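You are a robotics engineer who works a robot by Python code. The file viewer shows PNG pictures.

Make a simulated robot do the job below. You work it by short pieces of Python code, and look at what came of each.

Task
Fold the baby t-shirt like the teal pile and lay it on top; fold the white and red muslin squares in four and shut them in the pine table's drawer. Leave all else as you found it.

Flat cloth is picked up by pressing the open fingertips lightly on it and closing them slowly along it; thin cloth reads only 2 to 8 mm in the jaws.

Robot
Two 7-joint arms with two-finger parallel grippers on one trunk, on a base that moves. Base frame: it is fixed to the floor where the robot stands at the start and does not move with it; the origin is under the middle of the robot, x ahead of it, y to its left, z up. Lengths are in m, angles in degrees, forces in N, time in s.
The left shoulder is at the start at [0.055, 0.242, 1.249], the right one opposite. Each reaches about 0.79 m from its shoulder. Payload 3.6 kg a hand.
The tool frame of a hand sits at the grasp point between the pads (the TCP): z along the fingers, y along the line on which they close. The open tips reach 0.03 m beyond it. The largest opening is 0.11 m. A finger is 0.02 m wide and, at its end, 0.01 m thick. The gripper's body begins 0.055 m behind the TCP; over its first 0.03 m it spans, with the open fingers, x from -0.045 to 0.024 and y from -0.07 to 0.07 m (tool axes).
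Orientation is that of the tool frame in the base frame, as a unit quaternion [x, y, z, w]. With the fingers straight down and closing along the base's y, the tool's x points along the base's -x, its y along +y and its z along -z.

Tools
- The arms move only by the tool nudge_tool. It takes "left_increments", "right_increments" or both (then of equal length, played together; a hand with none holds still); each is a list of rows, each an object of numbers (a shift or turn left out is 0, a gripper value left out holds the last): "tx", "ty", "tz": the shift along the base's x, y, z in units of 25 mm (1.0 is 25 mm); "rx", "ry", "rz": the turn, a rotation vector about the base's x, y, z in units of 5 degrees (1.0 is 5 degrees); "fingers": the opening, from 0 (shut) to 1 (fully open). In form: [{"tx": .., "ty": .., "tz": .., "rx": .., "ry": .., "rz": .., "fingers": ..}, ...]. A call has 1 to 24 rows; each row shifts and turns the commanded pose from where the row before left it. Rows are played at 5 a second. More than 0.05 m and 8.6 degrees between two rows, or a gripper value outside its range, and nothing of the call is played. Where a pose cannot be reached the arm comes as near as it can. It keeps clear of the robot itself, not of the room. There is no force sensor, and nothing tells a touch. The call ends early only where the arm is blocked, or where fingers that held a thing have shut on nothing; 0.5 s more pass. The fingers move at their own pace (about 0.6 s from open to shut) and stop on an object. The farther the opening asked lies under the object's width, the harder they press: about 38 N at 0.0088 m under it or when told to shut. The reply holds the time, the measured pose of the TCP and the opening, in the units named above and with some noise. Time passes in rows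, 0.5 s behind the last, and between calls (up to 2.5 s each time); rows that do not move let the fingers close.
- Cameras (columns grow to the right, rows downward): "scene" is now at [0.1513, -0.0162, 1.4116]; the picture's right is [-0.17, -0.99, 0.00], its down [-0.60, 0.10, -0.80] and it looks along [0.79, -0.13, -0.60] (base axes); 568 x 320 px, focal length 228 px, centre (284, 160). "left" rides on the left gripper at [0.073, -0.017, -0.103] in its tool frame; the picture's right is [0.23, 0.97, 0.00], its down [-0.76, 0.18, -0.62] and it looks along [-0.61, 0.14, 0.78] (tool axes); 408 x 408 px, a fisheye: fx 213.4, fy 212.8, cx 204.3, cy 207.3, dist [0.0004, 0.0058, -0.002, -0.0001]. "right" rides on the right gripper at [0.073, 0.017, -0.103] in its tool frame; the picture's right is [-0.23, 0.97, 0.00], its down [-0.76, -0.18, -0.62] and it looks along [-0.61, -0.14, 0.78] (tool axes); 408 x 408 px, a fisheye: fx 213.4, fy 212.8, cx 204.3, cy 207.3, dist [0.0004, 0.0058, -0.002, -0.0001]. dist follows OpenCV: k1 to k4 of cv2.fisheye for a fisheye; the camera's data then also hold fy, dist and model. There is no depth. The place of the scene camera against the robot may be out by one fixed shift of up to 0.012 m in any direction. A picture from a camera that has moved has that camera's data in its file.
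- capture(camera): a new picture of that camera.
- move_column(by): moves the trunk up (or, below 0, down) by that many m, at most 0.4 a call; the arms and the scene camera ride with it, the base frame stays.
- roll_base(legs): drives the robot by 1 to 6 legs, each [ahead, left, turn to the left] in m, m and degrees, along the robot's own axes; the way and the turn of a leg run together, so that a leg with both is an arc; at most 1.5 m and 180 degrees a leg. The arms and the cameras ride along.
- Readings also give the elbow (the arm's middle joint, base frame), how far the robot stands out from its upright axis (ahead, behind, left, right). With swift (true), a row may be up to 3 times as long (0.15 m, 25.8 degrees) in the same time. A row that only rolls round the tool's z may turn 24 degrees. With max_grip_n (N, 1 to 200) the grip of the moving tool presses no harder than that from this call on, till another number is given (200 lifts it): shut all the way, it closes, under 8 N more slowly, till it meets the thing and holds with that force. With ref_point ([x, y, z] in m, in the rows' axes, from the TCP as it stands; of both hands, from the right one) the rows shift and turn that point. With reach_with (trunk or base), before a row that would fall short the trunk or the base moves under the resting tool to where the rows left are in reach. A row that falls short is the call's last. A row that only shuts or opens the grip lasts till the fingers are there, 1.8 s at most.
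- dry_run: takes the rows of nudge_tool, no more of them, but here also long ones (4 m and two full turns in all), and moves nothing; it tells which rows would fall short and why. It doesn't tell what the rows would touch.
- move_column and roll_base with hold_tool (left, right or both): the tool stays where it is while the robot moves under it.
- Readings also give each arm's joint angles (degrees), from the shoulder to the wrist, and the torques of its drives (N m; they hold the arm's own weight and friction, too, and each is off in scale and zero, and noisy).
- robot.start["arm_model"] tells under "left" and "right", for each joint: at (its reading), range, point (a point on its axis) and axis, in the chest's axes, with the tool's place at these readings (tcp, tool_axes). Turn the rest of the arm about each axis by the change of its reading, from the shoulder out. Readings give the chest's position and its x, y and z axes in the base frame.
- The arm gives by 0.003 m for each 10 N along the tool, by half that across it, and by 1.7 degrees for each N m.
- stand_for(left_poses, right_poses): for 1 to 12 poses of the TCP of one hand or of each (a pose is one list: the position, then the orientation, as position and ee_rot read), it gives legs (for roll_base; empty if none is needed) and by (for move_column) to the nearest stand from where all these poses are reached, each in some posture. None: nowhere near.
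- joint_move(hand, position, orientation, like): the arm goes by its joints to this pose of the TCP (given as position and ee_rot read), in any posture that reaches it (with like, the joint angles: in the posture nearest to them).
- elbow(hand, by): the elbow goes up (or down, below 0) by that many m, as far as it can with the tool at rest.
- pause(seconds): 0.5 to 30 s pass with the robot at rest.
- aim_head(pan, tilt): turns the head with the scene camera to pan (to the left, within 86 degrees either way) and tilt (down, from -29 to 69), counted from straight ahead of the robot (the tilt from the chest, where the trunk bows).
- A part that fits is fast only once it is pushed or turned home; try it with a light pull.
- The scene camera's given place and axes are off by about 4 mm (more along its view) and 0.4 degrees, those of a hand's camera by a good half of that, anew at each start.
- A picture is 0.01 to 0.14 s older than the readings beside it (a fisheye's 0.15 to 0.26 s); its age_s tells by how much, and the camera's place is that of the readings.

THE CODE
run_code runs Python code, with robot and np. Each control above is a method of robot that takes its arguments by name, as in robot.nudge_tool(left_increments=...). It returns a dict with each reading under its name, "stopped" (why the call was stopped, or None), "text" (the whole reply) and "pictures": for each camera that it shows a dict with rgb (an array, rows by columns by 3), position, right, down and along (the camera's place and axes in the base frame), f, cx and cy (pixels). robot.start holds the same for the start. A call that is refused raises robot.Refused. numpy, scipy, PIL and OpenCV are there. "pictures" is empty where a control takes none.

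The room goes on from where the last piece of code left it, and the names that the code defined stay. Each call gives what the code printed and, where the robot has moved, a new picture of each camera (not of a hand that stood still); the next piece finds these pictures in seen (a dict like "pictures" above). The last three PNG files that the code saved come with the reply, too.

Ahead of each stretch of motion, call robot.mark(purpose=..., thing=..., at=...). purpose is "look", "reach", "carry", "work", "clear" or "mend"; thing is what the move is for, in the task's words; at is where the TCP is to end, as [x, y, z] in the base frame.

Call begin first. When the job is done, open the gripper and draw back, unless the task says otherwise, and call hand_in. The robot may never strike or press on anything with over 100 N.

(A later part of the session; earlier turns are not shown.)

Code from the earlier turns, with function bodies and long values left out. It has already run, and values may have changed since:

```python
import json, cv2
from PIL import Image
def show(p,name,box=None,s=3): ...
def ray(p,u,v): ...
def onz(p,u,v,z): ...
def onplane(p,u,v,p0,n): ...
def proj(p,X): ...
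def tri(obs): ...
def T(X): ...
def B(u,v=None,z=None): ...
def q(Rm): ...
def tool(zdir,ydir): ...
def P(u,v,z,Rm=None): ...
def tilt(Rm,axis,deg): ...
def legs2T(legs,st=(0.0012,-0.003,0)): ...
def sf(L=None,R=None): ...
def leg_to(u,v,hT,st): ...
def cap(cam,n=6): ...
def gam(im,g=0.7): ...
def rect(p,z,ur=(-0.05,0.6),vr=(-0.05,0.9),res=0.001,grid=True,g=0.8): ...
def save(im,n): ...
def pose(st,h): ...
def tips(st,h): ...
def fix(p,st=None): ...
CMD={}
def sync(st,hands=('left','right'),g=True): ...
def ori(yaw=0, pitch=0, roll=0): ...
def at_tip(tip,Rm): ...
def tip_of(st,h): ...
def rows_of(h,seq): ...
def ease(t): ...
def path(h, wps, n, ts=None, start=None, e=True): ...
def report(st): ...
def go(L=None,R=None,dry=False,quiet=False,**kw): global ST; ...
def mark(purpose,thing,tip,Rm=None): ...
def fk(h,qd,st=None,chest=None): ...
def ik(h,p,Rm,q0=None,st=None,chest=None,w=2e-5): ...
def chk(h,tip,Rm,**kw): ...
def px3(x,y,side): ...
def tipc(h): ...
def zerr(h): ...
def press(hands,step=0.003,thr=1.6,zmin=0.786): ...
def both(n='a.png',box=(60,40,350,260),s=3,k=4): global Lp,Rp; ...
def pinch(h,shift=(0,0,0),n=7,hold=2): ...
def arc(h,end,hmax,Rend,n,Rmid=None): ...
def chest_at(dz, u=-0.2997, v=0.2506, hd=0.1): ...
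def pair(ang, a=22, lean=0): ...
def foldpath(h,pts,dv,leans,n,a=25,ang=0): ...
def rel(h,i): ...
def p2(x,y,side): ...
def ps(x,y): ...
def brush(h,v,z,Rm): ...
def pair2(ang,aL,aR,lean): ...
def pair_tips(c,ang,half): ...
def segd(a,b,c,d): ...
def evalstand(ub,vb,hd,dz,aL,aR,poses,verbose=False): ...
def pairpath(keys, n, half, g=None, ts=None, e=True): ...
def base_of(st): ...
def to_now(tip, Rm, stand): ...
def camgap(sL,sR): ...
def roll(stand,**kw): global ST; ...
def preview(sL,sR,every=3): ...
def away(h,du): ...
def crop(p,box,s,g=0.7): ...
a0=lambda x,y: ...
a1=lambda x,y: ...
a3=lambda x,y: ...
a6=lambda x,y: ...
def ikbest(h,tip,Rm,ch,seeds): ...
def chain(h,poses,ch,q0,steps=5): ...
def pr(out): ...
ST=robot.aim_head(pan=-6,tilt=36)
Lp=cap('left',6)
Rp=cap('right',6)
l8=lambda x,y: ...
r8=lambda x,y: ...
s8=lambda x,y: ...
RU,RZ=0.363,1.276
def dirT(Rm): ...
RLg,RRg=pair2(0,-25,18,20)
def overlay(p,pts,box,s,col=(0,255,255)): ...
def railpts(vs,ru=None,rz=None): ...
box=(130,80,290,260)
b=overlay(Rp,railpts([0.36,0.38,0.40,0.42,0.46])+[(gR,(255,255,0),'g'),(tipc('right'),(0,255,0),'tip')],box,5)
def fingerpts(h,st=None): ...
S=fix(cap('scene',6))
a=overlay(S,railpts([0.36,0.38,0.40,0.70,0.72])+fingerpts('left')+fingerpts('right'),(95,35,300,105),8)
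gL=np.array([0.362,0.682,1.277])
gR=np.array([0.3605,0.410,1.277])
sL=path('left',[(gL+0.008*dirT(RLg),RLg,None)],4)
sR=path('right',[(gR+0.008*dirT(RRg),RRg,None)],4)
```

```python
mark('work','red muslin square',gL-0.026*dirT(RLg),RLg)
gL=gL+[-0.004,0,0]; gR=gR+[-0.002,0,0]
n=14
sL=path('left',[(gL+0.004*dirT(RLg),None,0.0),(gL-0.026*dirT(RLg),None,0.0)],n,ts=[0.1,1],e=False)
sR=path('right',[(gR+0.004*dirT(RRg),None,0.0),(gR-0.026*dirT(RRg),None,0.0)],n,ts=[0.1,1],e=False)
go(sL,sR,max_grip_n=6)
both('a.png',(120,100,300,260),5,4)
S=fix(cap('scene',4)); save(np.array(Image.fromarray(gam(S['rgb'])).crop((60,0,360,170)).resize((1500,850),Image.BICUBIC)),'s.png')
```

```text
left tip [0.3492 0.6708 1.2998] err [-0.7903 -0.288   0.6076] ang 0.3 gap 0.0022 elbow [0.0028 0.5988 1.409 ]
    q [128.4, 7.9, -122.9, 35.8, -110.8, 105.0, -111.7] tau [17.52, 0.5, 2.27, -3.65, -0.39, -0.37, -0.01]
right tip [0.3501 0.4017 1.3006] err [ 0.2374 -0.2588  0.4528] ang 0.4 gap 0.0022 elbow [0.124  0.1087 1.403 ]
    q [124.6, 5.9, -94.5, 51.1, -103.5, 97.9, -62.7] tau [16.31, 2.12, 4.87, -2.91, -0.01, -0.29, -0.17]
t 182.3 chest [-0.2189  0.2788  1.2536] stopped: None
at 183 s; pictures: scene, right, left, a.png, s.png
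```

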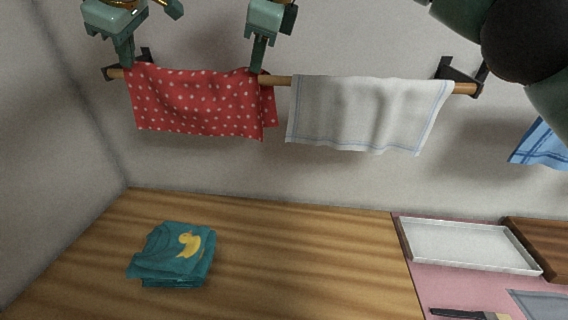

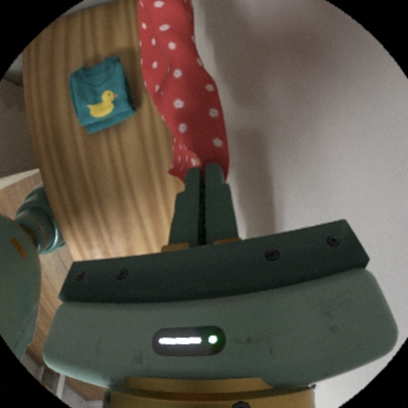

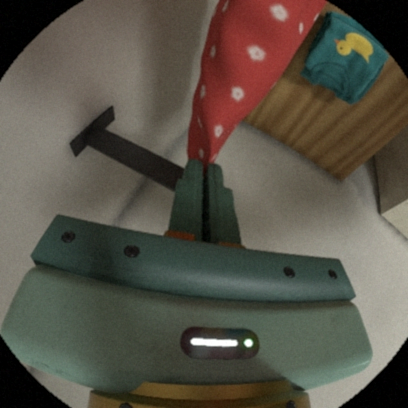

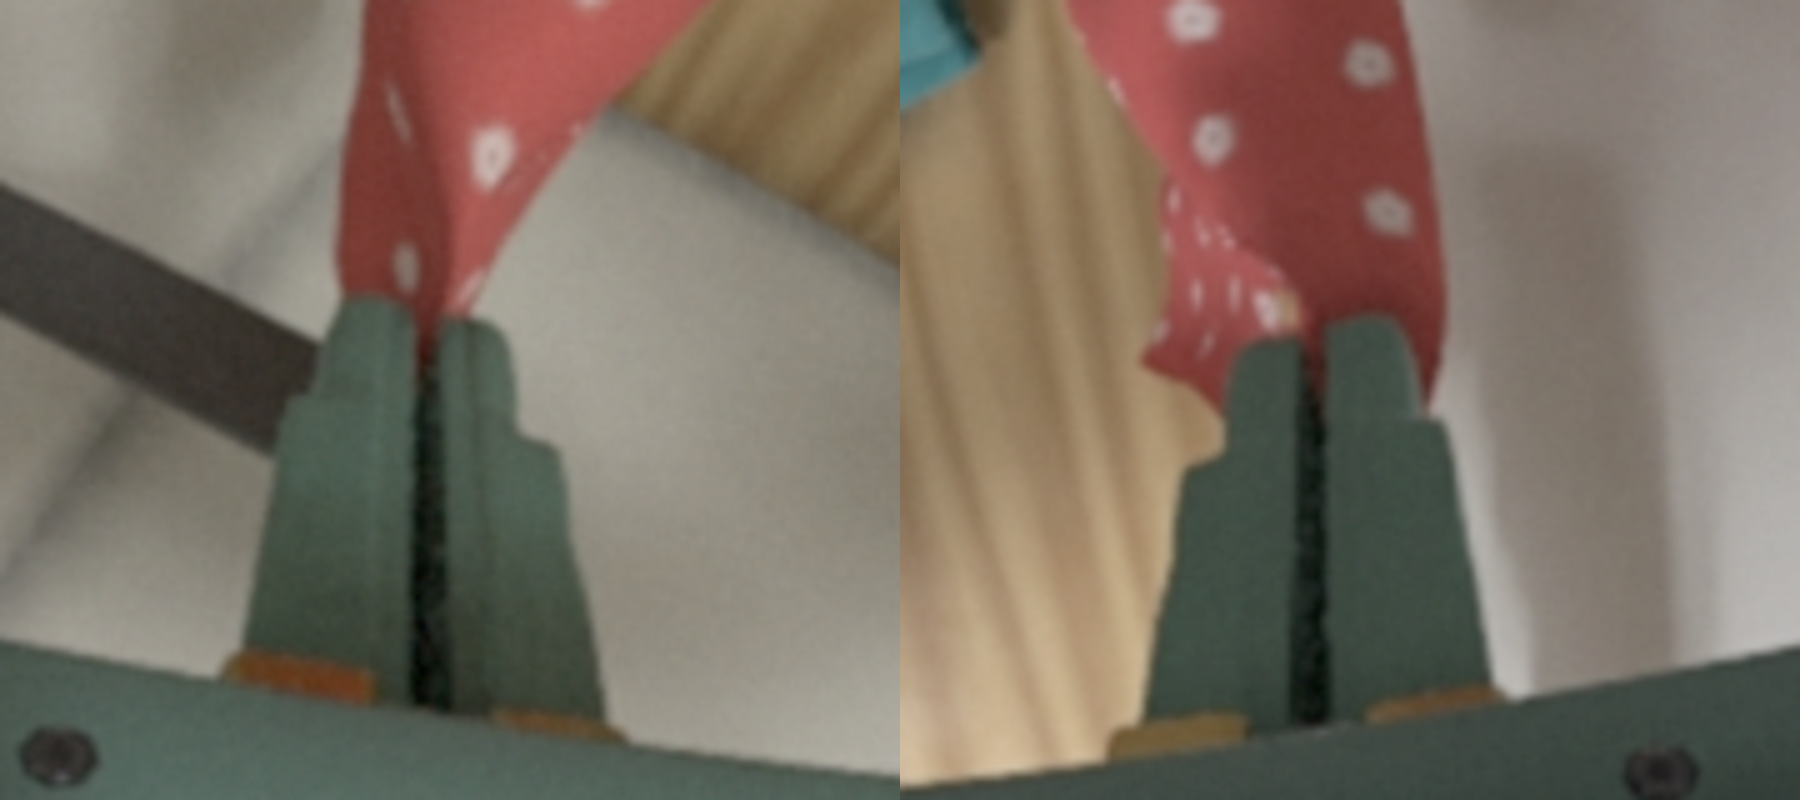

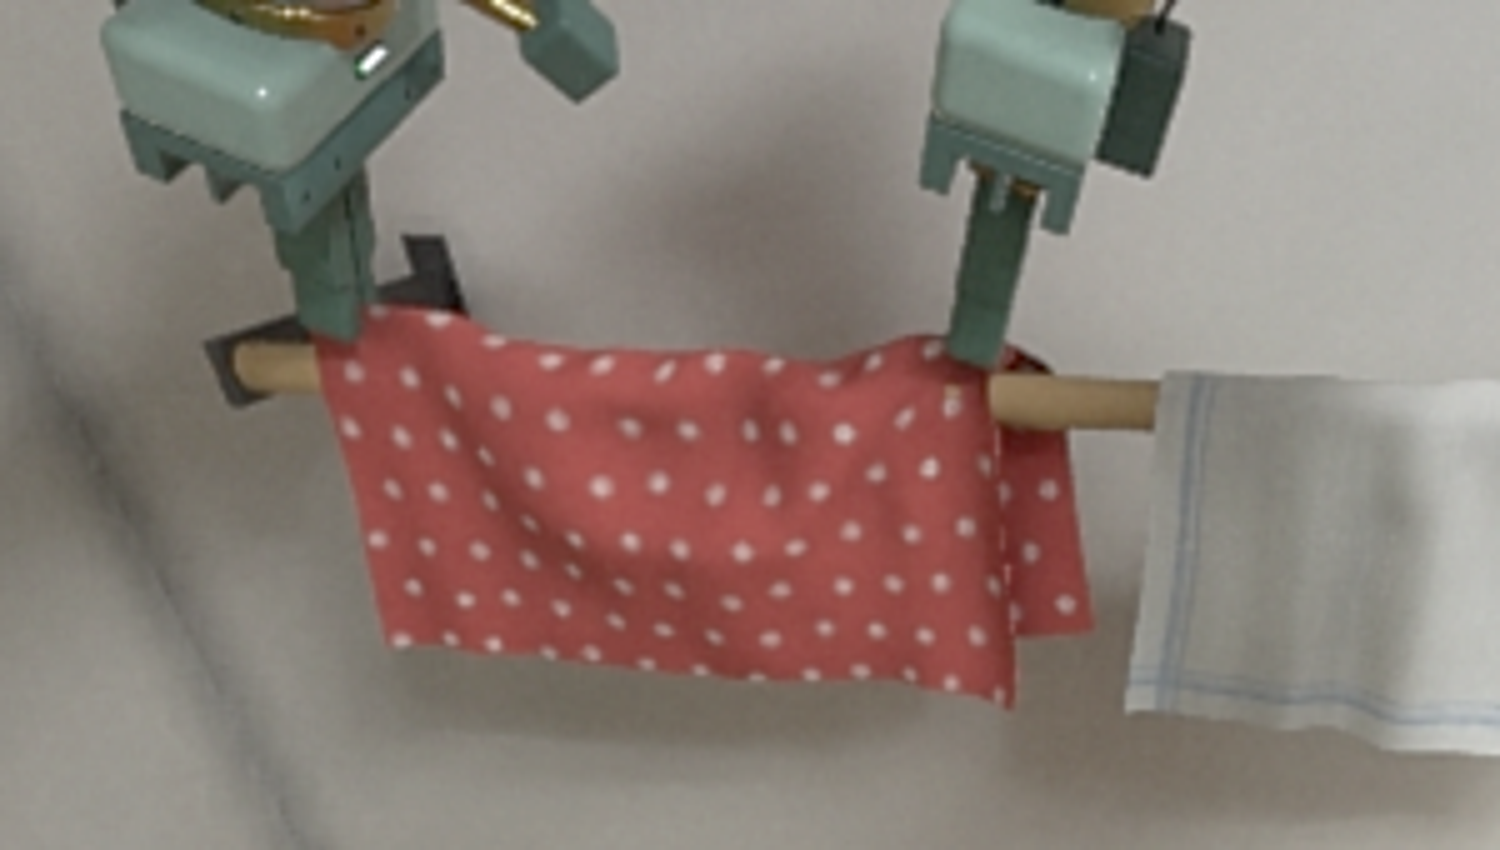

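```python
c0=(tipc('left')+tipc('right'))/2; half=np.linalg.norm(tipc('left')-tipc('right'))/2; print(c0,half)
keys=[(c0,0,-25,18,20),((0.315,0.525,1.35),0,-22,14,20),((0.23,0.50,1.365),3,-18,8,17),((0.165,0.47,1.31),10,-13,0,12)]
sL,sR=pairpath(keys,14,half+0.003)
go(sL,sR,dry=True); preview(sL,sR,3); print(camgap(sL,sR))
keys2=keys+[((0.165,0.43,1.12),50,-13,-10,8),((0.165,0.43,1.0),90,-13,-13,8)]
tL,tR=pairpath(keys2,24,half+0.003,e=False); go(tL,tR,dry=True); preview(tL,tR,2); print(camgap(tL,tR))
```

```text
[0.35   0.5365 1.2997] 0.13452430388987624
dry: every row is in reach | max step [(26, np.float64(1.9)), (22, np.float64(2.2))]
2 L e0 elb [-0.01  0.6   1.43] wr [0.26 0.58 1.53] q [ 132    8 -123   35 -110  109 -116] R e0 elb [0.11 0.11 1.43] wr [0.26 0.33 1.53] q [ 130    5  -96   49 -103  104  -65]
5 L e0 elb [-0.05  0.63  1.46] wr [0.21 0.58 1.55] q [ 141   17 -122   54 -109  113 -110] R e0 elb [0.09 0.09 1.45] wr [0.21 0.33 1.56] q [ 136    7  -97   58 -103  110  -62]
8 L e0 elb [-0.1   0.67  1.48] wr [0.15 0.56 1.56] q [ 150   25 -121   72 -107  119 -102] R e0 elb [0.08 0.07 1.47] wr [0.17 0.33 1.57] q [ 140   11  -97   69 -101  117  -61]
11 L e0 elb [-0.13  0.69  1.48] wr [0.12 0.55 1.54] q [ 152   32 -119   88 -106  121  -90] R e0 elb [0.08 0.05 1.47] wr [0.15 0.33 1.54] q [ 140   14  -97   80 -100  118  -58]
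13 L e0 elb [-0.13  0.71  1.47] wr [0.11 0.55 1.52] q [ 151   34 -117   94 -105  120  -84] R e0 elb [0.09 0.05 1.46] wr [0.14 0.33 1.53] q [ 139   15  -97   84 -100  117  -58]
[0.13 0.13 0.13 0.13 0.13 0.12 0.12 0.12 0.11 0.11 0.11 0.11 0.1  0.1 ]
dry: every row is in reach | max step [(38, np.float64(5.8)), (34, np.float64(5.7))]
1 L e0 elb [-0.02  0.61  1.44] wr [0.25 0.58 1.54] q [ 135   11 -122   40 -109  111 -115] R e0 elb [0.1  0.11 1.44] wr [0.24 0.34 1.55] q [ 132    4  -97   50 -103  107  -65]
3 L e0 elb [-0.07  0.65  1.47] wr [0.2  0.57 1.56] q [ 144   19 -121   60 -108  115 -107] R e0 elb [0.09 0.09 1.46] wr [0.2  0.33 1.57] q [ 137    8  -97   61 -102  112  -62]
5 L e0 elb [-0.11  0.67  1.48] wr [0.14 0.56 1.56] q [ 151   27 -120   76 -107  120 -100] R e0 elb [0.08 0.07 1.47] wr [0.16 0.33 1.57] q [ 141   11  -96   72 -101  117  -60]
7 L e0 elb [-0.13  0.71  1.47] wr [0.11 0.55 1.52] q [ 151   34 -117   93 -105  120  -86] R e0 elb [0.09 0.05 1.46] wr [0.14 0.33 1.53] q [ 139   15  -97   84 -100  118  -57]
9 L e0 elb [-0.12  0.71  1.46] wr [0.1  0.53 1.48] q [ 148   35 -116  102 -105  119  -70] R e0 elb [0.1  0.04 1.44] wr [0.16 0.33 1.49] q [ 135   16  -99   87 -101  114  -62]
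11 L e0 elb [-0.1   0.72  1.44] wr [0.09 0.51 1.43] q [ 142   35 -113  110 -104  118  -50] R e0 elb [0.12 0.04 1.42] wr [0.19 0.33 1.43] q [ 130   17 -102   89 -104  109  -69]
13 L e0 elb [-0.08  0.72  1.42] wr [0.09 0.48 1.38] q [ 135   34 -111  116 -104  115  -28] R e0 elb [0.14 0.05 1.39] wr [0.21 0.33 1.38] q [ 124   17 -105   89 -106  102  -78]
15 L e0 elb [-0.06  0.71  1.39] wr [0.08 0.46 1.33] q [ 127   33 -109  120 -105  112   -9] R e0 elb [0.15 0.06 1.37] wr [0.22 0.34 1.34] q [ 119   15 -107   87 -109   96  -85]
17 L e0 elb [-0.03  0.71  1.36] wr [0.07 0.45 1.3 ] q [ 121   30 -108  122 -106  110    8] R e0 elb [0.15 0.08 1.34] wr [0.23 0.36 1.3 ] q [ 114   12 -108   83 -110   91  -93]
19 L e0 elb [-0.01  0.7   1.34] wr [0.07 0.43 1.27] q [ 114   28 -107  123 -107  107   23] R e0 elb [0.16 0.1  1.32] wr [0.24 0.37 1.27] q [ 110    9 -109   78 -111   85 -101]
21 L e0 elb [0.   0.69 1.31] wr [0.07 0.42 1.24] q [ 108   25 -106  121 -109  105   37] R e0 elb [0.16 0.12 1.3 ] wr [0.25 0.38 1.24] q [ 106    6 -109   73 -111   81 -110]
23 L e0 elb [0.01 0.67 1.28] wr [0.08 0.4  1.21] q [ 102   22 -105  119 -111  104   50] R e0 elb [0.16 0.14 1.28] wr [0.25 0.4  1.21] q [ 102    2 -109   67 -110   77 -121]
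[0.13 0.13 0.12 0.12 0.12 0.11 0.11 0.1  0.1  0.1  0.09 0.09 0.09 0.08 0.08 0.08 0.08 0.08 0.08 0.07 0.07 0.07 0.07 0.07]
at 183 s; pictures: scene
```

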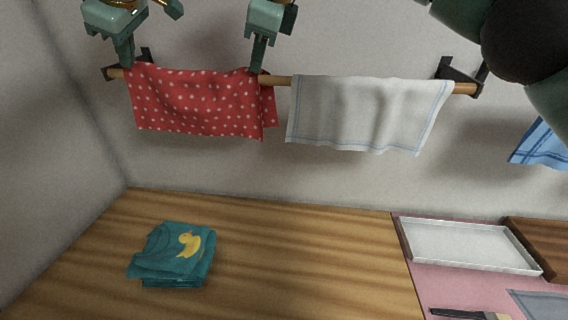

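```python
keys=[(c0,0,-25,18,20),((0.315,0.525,1.35),0,-22,14,20),((0.23,0.50,1.36),3,-16,9,17),((0.165,0.47,1.30),12,-10,2,12)]
sL,sR=pairpath(keys,15,half+0.003); print(camgap(sL,sR))
mark('carry','red muslin square',(0.165,0.45,0.97))
go(sL,sR,max_grip_n=15)
both('a.png',(0,0,408,300),2,4)
S=fix(cap('scene',4)); save(np.array(Image.fromarray(gam(S['rgb'])).crop((20,0,380,240)).resize((1440,960),Image.BICUBIC)),'s.png')
```

```text
[0.13 0.13 0.13 0.13 0.13 0.13 0.12 0.12 0.12 0.12 0.12 0.12 0.11 0.11 0.11]
left tip [0.1354 0.6047 1.3009] err [-1.0337  0.2614  0.9014] ang 0.3 gap 0.0022 elbow [-0.1374  0.718   1.4619]
    q [150.4, 36.9, -116.2, 96.7, -103.1, 118.7, -80.5] tau [11.0, -2.4, 5.09, -3.36, -0.33, -0.24, 0.03]
right tip [0.1931 0.3355 1.3006] err [-0.497  -0.0375  0.5734] ang 0.2 gap 0.0019 elbow [0.0962 0.0405 1.453 ]
    q [136.8, 17.0, -95.9, 86.3, -99.3, 114.1, -57.0] tau [12.86, 1.38, 5.81, -4.17, -0.15, -0.04, -0.24]
t 186.2 chest [-0.2191  0.2791  1.2536] stopped: None
at 188 s; pictures: scene, right, left, a.png, s.png
```

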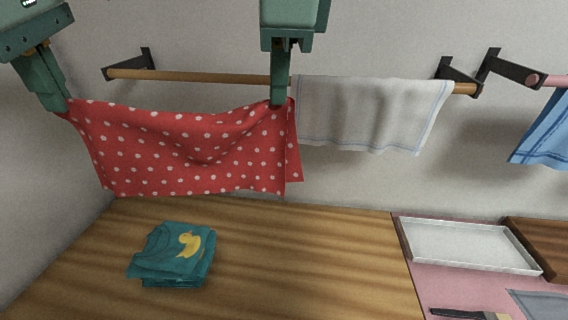

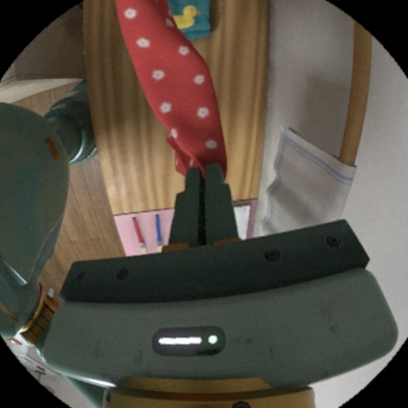

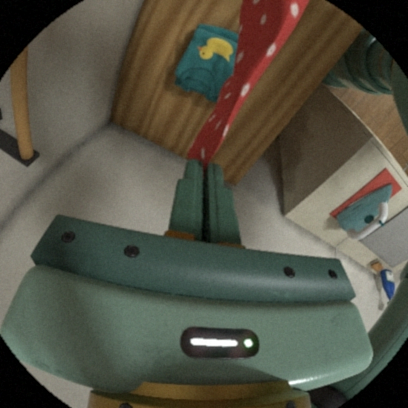

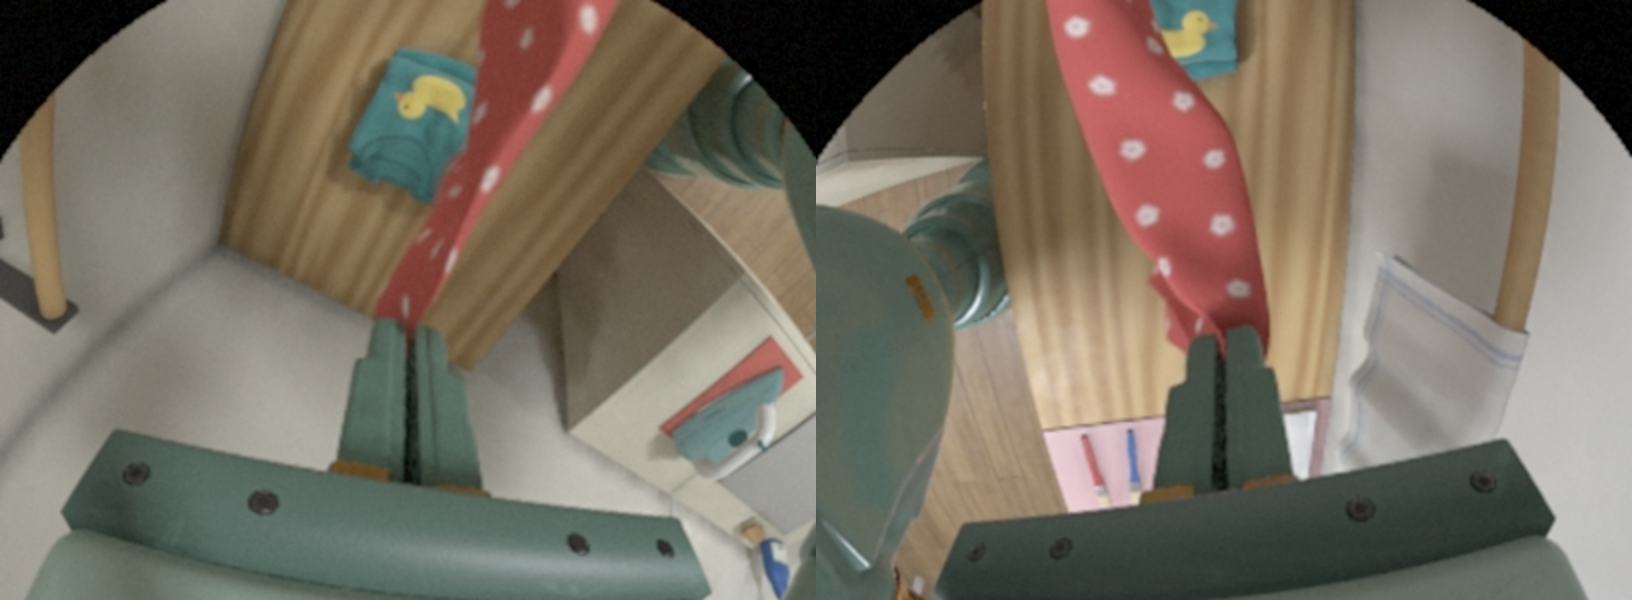

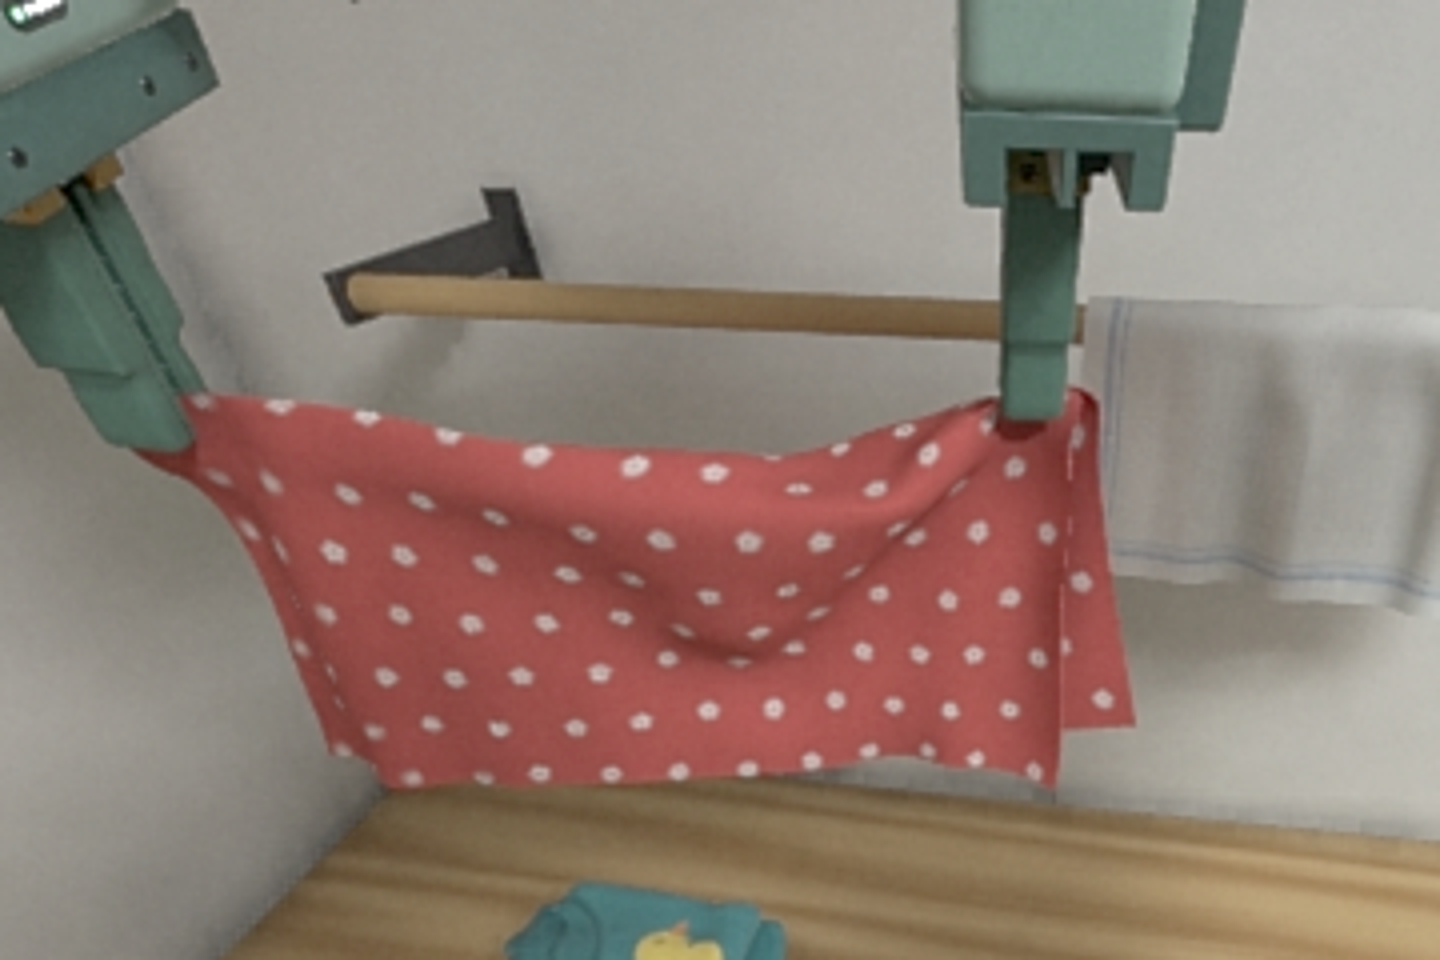

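```python
c1=(tipc('left')+tipc('right'))/2
hf=0.141
keysA=[(c1,12,-10,2,12),((0.15,0.465,1.14),55,-9,-5,8),((0.14,0.465,1.005),90,-8,-8,8)]
aL_,aR_=pairpath(keysA,16,hf); go(aL_,aR_,dry=True); preview(aL_,aR_,4); print(camgap(aL_,aR_))
import copy
def with_cmd(sL,sR,f):
    old=copy.deepcopy(CMD)
    try:
        if sL: CMD['left']=list(sL[-1])
        if sR: CMD['right']=list(sR[-1])
        return f()
    finally:
        for h in old: CMD[h]=old[h]
keysB=[keysA[-1],((0.14,0.44,0.955),90,-8,-8,12),((0.14,0.35,0.868),90,-8,-8,20),((0.14,0.272,0.81),90,-8,-8,25)]
bL,bR=with_cmd(aL_,aR_,lambda: pairpath(keysB,8,hf))
go(aL_+bL,aR_+bR,dry=True); preview(aL_+bL,aR_+bR,4)
```

```text
dry: every row is in reach | max step [(29, np.float64(6.4)), (28, np.float64(6.4))]
3 L e0 elb [-0.14  0.74  1.44] wr [0.08 0.54 1.46] q [ 147   41 -115  109 -103  118  -57] R e0 elb [0.12 0.05 1.42] wr [0.19 0.33 1.46] q [ 130   16  -99   85 -100  109  -71]
7 L e0 elb [-0.11  0.75  1.4 ] wr [0.05 0.51 1.37] q [ 135   42 -110  125 -103  113  -13] R e0 elb [0.14 0.09 1.37] wr [0.23 0.36 1.37] q [ 120   10 -103   78 -103   99  -92]
11 L e0 elb [-0.05  0.73  1.35] wr [0.03 0.46 1.28] q [ 118   36 -108  133 -107  104   32] R e0 elb [0.15 0.14 1.31] wr [0.25 0.41 1.28] q [ 108    2 -106   68 -105   87 -113]
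15 L e0 elb [-0.01  0.71  1.3 ] wr [0.03 0.43 1.22] q [ 107   30 -108  132 -114   99   56] R e0 elb [0.14 0.17 1.27] wr [0.25 0.43 1.22] q [ 101   -4 -107   58 -105   81 -127]
[0.11 0.11 0.11 0.11 0.11 0.11 0.11 0.11 0.1  0.1  0.1  0.1  0.1  0.1  0.1  0.1 ]
dry: every row is in reach | max step [(47, np.float64(6.4)), (47, np.float64(6.4))]
3 L e0 elb [-0.14  0.74  1.44] wr [0.08 0.54 1.46] q [ 147   41 -115  109 -103  118  -57] R e0 elb [0.12 0.05 1.42] wr [0.19 0.33 1.46] q [ 130   16  -99   85 -100  109  -71]
7 L e0 elb [-0.11  0.75  1.4 ] wr [0.05 0.51 1.37] q [ 135   42 -110  125 -103  113  -13] R e0 elb [0.14 0.09 1.37] wr [0.23 0.36 1.37] q [ 120   10 -103   78 -103   99  -92]
11 L e0 elb [-0.05  0.73  1.35] wr [0.03 0.46 1.28] q [ 118   36 -108  133 -107  104   32] R e0 elb [0.15 0.14 1.31] wr [0.25 0.41 1.28] q [ 108    2 -106   68 -105   87 -113]
15 L e0 elb [-0.01  0.71  1.3 ] wr [0.03 0.43 1.22] q [ 107   30 -108  132 -114   99   56] R e0 elb [0.14 0.17 1.27] wr [0.25 0.43 1.22] q [ 101   -4 -107   58 -105   81 -127]
19 L e0 elb [0.05 0.58 1.22] wr [0.03 0.32 1.1 ] q [  92    3 -116  113 -124  100   68] R e0 elb [0.17 0.06 1.21] wr [0.25 0.32 1.1 ] q [  88   16 -108   79 -115   60 -114]
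23 L e0 elb [0.02 0.45 1.11] wr [0.03 0.18 1.01] q [  69  -20 -115   77 -142  117   55] R e0 elb [ 0.14 -0.04  1.15] wr [0.25 0.18 1.01] q [  76   35 -107   85 -114   40 -120]
at 188 s; pictures: scene
```

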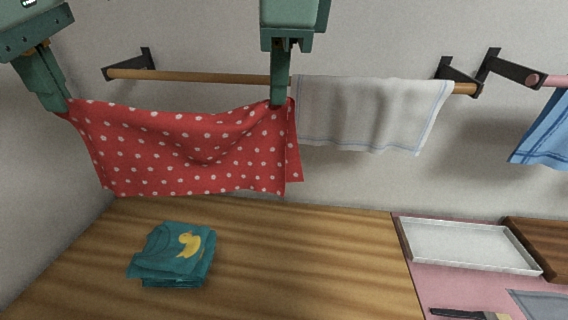

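```python
mark('carry','red muslin square',(0.14,0.272,0.81))
go(aL_,aR_)
both('a.png',(0,0,408,300),2,4)
S=fix(cap('scene',4)); save(np.array(Image.fromarray(gam(S['rgb'])).crop((80,100,400,320)).resize((1280,880),Image.BICUBIC)),'s.png')
```

```text
left tip [-0.0024  0.4648  1.0052] err [-1.3094 -0.0587  0.1811] ang 0.3 gap 0.0022 elbow [-0.0128  0.7106  1.2972]
    q [106.3, 29.8, -107.4, 132.0, -114.0, 100.0, 55.7] tau [11.65, 0.0, 5.53, 0.07, 0.02, 0.07, 0.06]
right tip [0.2808 0.4652 1.0049] err [-0.3321  0.2648 -0.1189] ang 0.3 gap 0.0022 elbow [0.1432 0.1703 1.275 ]
    q [101.2, -4.5, -107.6, 58.6, -104.7, 80.5, -126.4] tau [17.12, 1.45, 5.29, -1.96, -0.07, -0.2, -0.18]
t 191.4 chest [-0.219   0.2791  1.2536] stopped: None
at 192 s; pictures: scene, right, left, a.png, s.png
```

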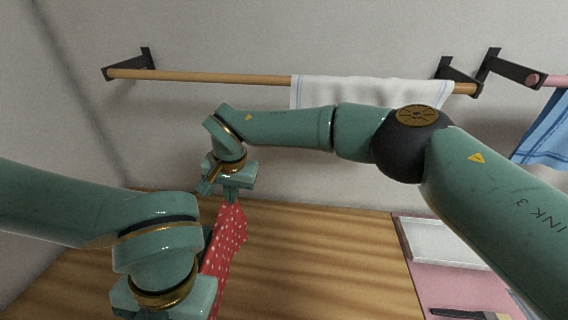

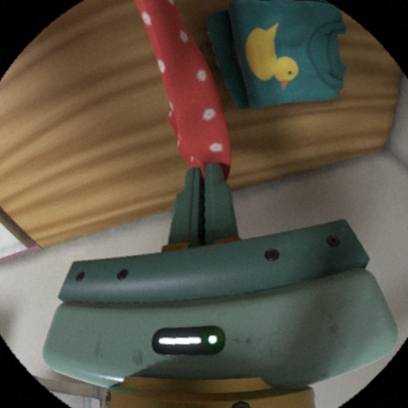

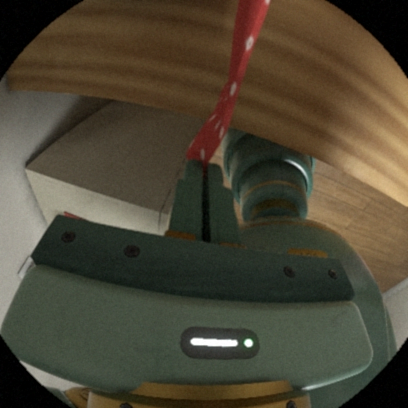

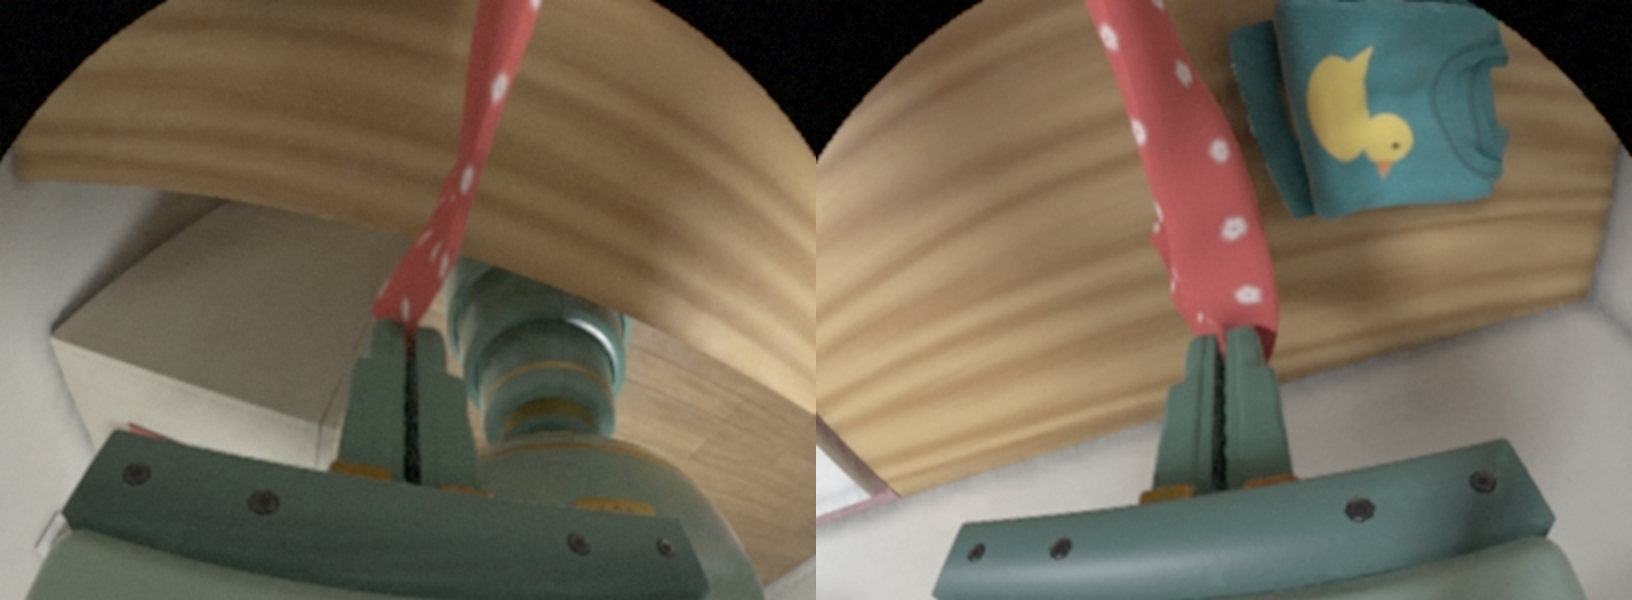

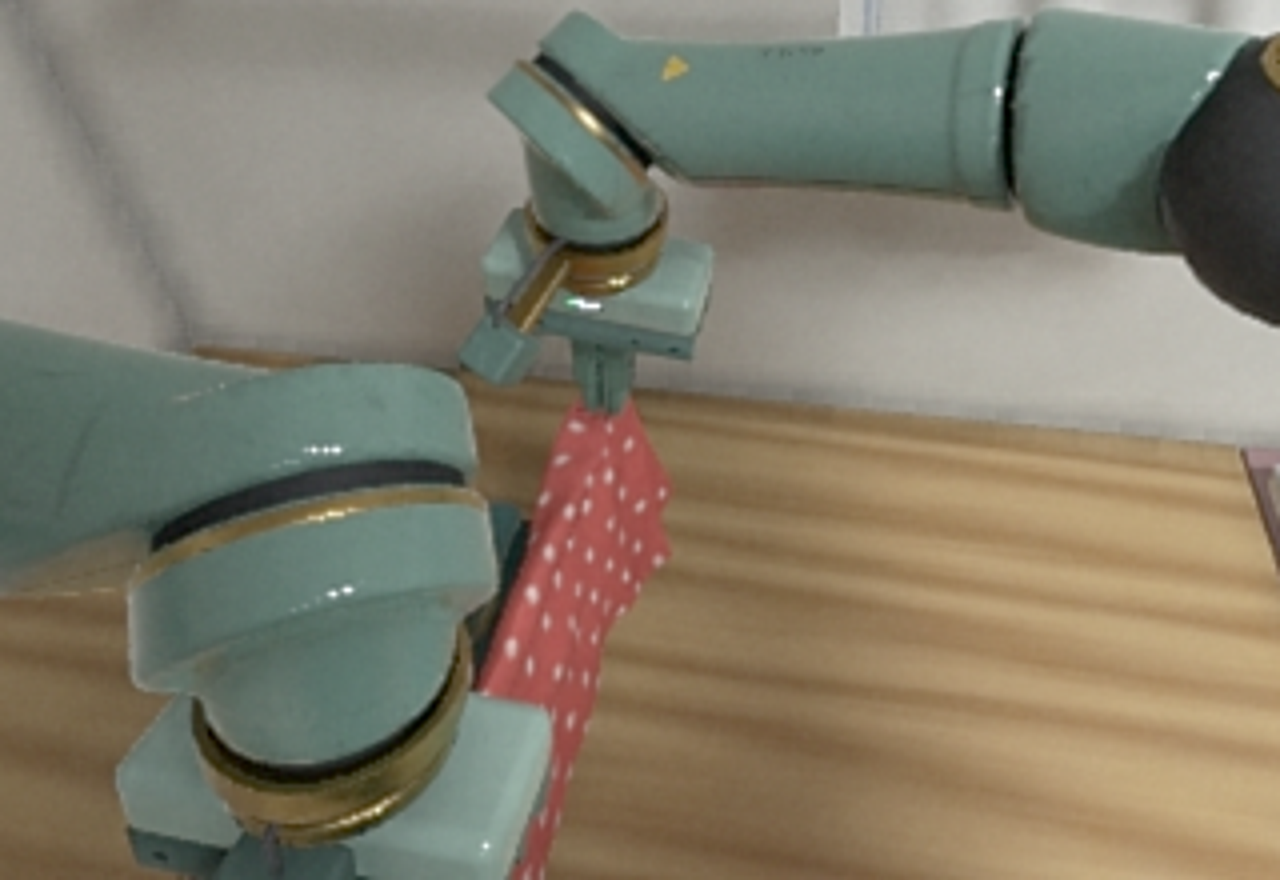

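```python
keysB=[keysA[-1],((0.142,0.447,0.975),90,-8,-8,10),((0.143,0.40,0.93),90,-8,-8,14),((0.143,0.33,0.865),90,-8,-8,20),((0.143,0.258,0.811),90,-8,-8,25)]
bL,bR=pairpath(keysB,14,hf)
go(bL,bR,dry=True)
go(bL,bR)
both('a.png',(0,0,408,300),2,4)
S=fix(cap('scene',4)); save(np.array(Image.fromarray(gam(S['rgb'])).crop((120,100,440,320)).resize((1280,880),Image.BICUBIC)),'s.png')
```

```text
dry: every row is in reach | max step [(28, np.float64(1.7)), (28, np.float64(1.7))]
left tip [0.0005 0.2575 0.8117] err [-1.3365 -0.5762  0.6754] ang 0.3 gap 0.0022 elbow [0.0151 0.4301 1.124 ]
    q [70.4, -23.7, -117.5, 73.1, -136.6, 114.0, 55.1] tau [9.53, -3.63, 4.95, 1.06, 0.04, 0.24, -0.04]
right tip [0.2836 0.2582 0.8115] err [-0.3713  0.3555  0.5754] ang 0.3 gap 0.0022 elbow [ 0.1361 -0.054   1.1559]
    q [76.2, 36.8, -107.2, 85.7, -113.5, 40.7, -121.3] tau [13.43, 0.82, 6.58, 0.53, 0.15, -0.31, -0.23]
t 195.4 chest [-0.2189  0.2786  1.2537] stopped: None
at 195 s; pictures: scene, right, left, a.png, s.png
```

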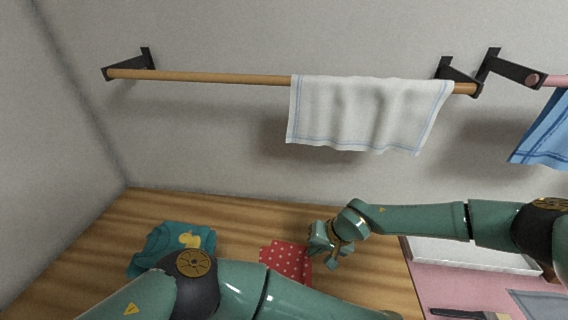

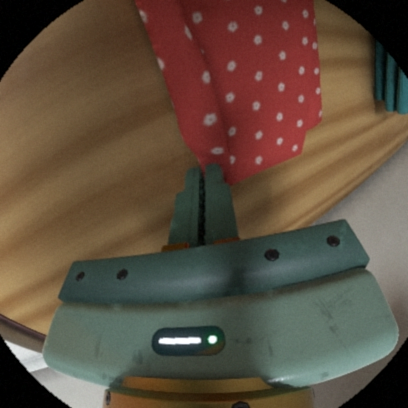

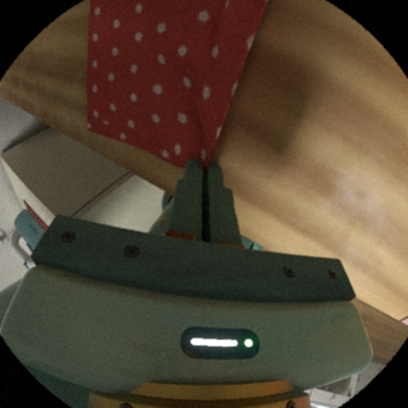

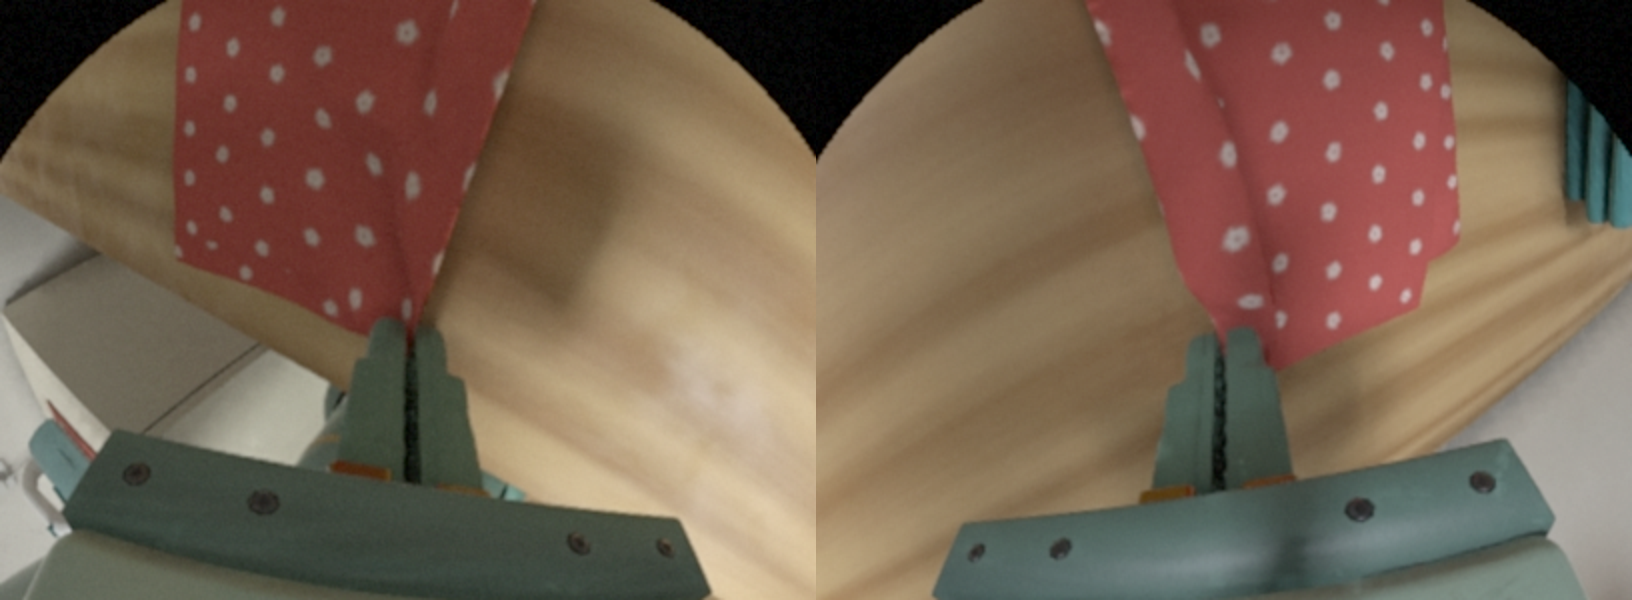

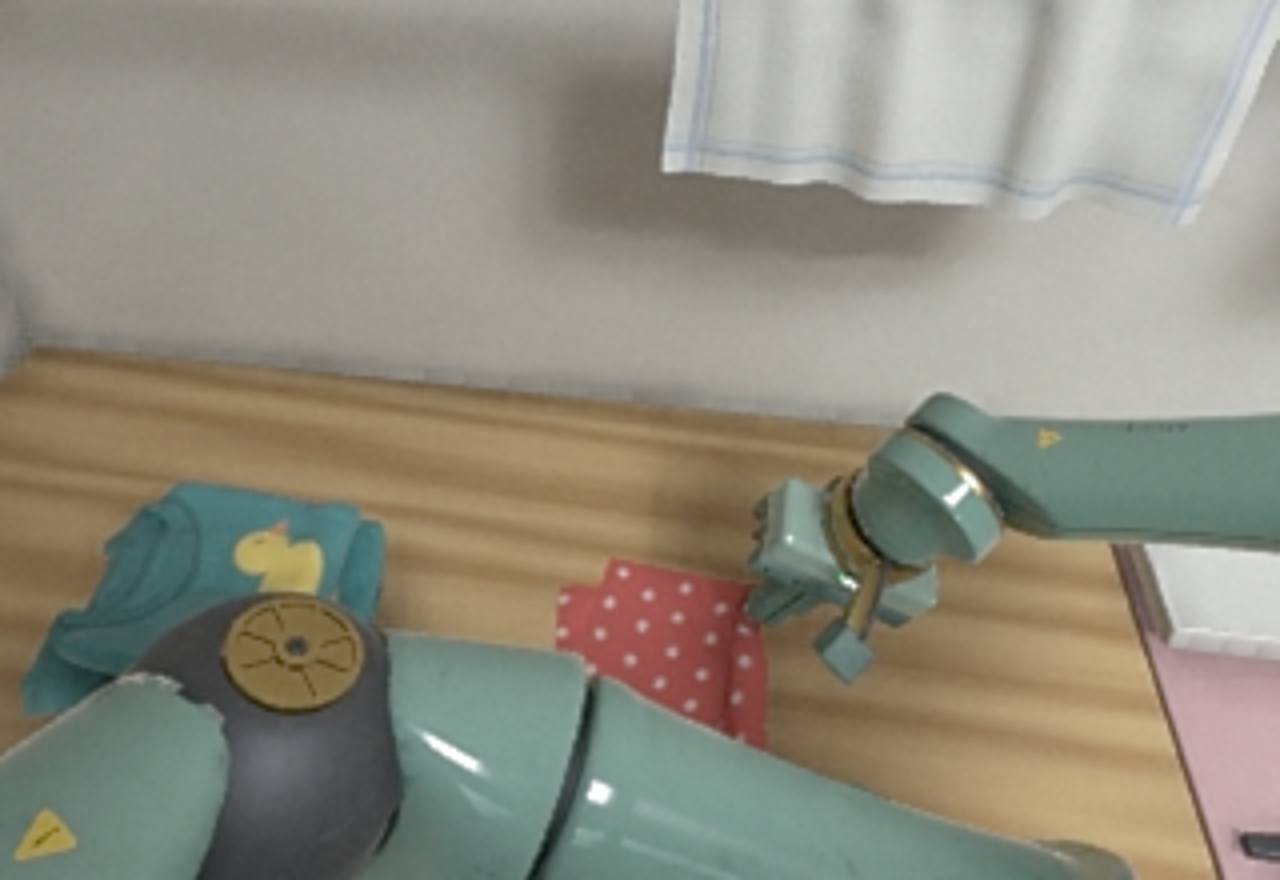

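```python
ims=[rect(p,0.803,(-0.08,0.38),(0.18,0.52),0.0006) for p in (Lp,Rp,S)]
save(np.hstack(ims),'a.png')
```

```text
at 195 s; pictures: a.png
```

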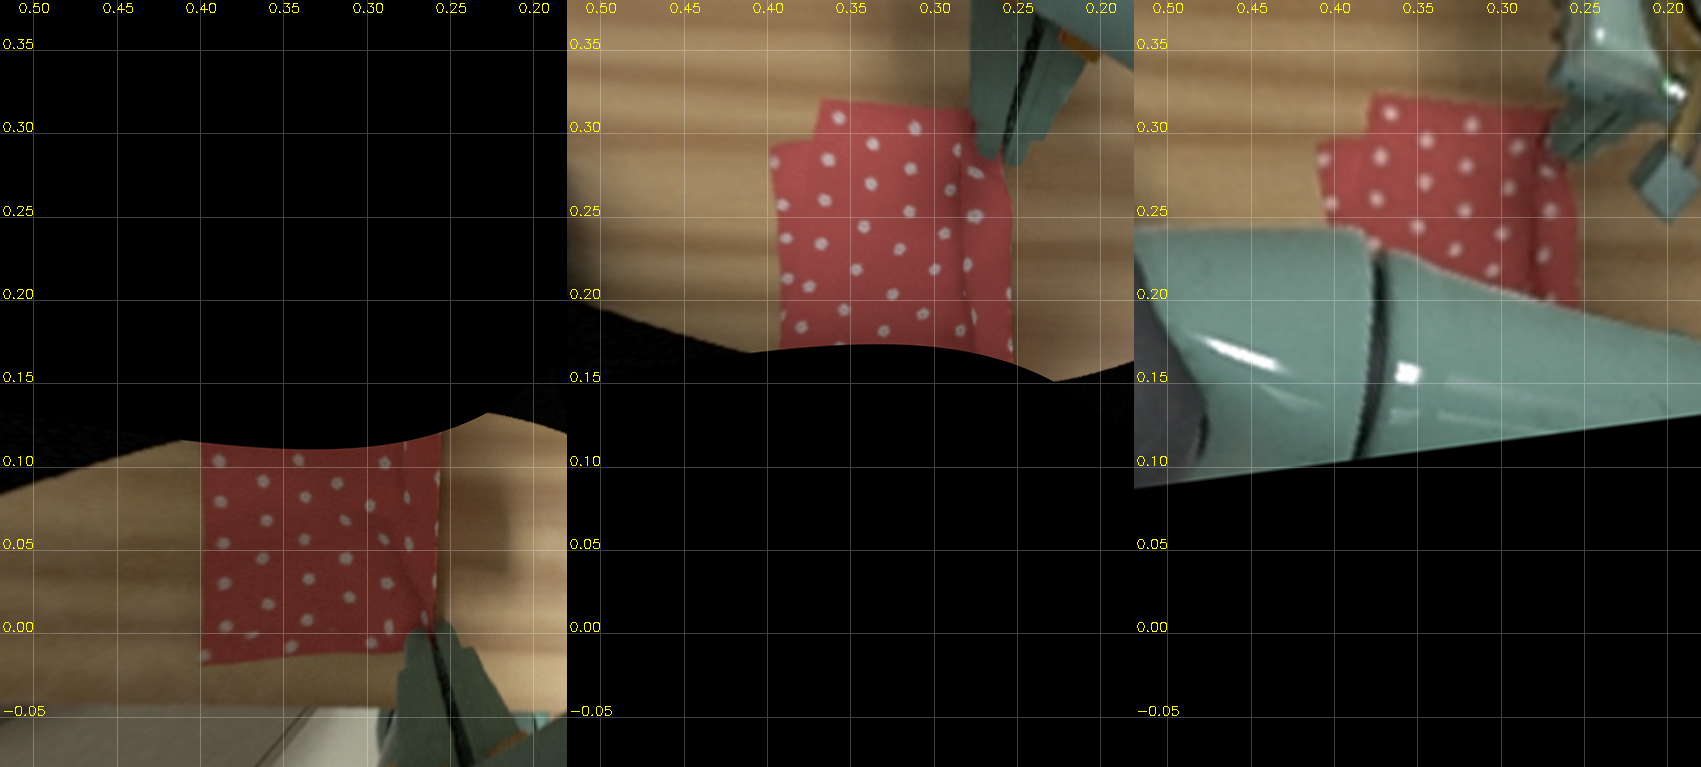

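```python
tr=tipc('right')
Rr1=pair2(90,-8,-8,12)[1]
s1=path('right',[(tr+[0,0,0.003],None,0.14)],3,e=False)
s2=path('right',[(tr+[0.004,-0.004,0.03],None,0.14),((0.302,0.30,0.852),pair2(90,-8,-8,18)[1],0.14),((0.311,0.338,0.835),Rr1,0.14)],7,start=s1[-1])
s3=path('right',[((0.311,0.342,0.803),Rr1,None),((0.300,0.378,0.803),Rr1,None)],6,start=s2[-1])
go(None,s1+s2+s3,dry=True); preview(None,s1+s2+s3,3)
```

```text
dry: every row is in reach | max step [(30, np.float64(3.2))]
2 R e0 elb [ 0.14 -0.06  1.16] wr [0.25 0.17 1.01] q [  76   37 -107   86 -113   41 -122]
5 R e0 elb [ 0.15 -0.05  1.18] wr [0.26 0.19 1.05] q [  82   35 -108   87 -113   48 -121]
8 R e0 elb [0.16 0.05 1.18] wr [0.28 0.28 1.05] q [  84   18 -110   72 -113   57 -123]
11 R e0 elb [0.15 0.07 1.16] wr [0.28 0.29 1.02] q [  80   13 -110   63 -112   56 -125]
14 R e0 elb [0.15 0.1  1.15] wr [0.27 0.32 1.02] q [  79    8 -110   59 -112   56 -124]
15 R e0 elb [0.15 0.11 1.15] wr [0.27 0.33 1.02] q [  78    7 -110   57 -112   57 -124]
at 195 s; pictures: scene
```

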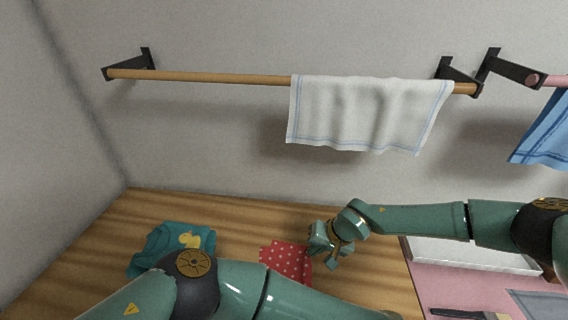

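```python
mark('reach','red muslin square (top corner, to line it up)',(0.311,0.342,0.803),Rr1)
go(None,s1+s2)
both('a.png',(0,0,408,300),2,4)
S=fix(cap('scene',4))
ims=[rect(p,0.803,(-0.08,0.38),(0.18,0.52),0.0006) for p in (Lp,Rp,S)]
save(np.hstack(ims),'b.png')
```

```text
left tip [0.0005 0.2577 0.8114] err [-1.3733 -0.3796  0.3754] ang 0.3 gap 0.0022 elbow [0.0151 0.4301 1.124 ]
    q [70.5, -23.6, -117.5, 73.2, -136.6, 113.9, 55.2] tau [10.32, -3.51, 5.37, 1.15, 0.13, 0.27, 0.04]
right tip [0.3107 0.3381 0.8351] err [-0.2575  0.1349  0.1411] ang 0.3 gap 0.0154 elbow [0.1592 0.0625 1.177 ]
    q [83.1, 15.4, -110.3, 68.0, -112.5, 58.4, -123.4] tau [15.83, 0.14, 6.47, 0.0, -0.03, -0.18, -0.15]
t 197.8 chest [-0.2189  0.2787  1.2537] stopped: None
at 198 s; pictures: scene, right, a.png, b.png
```

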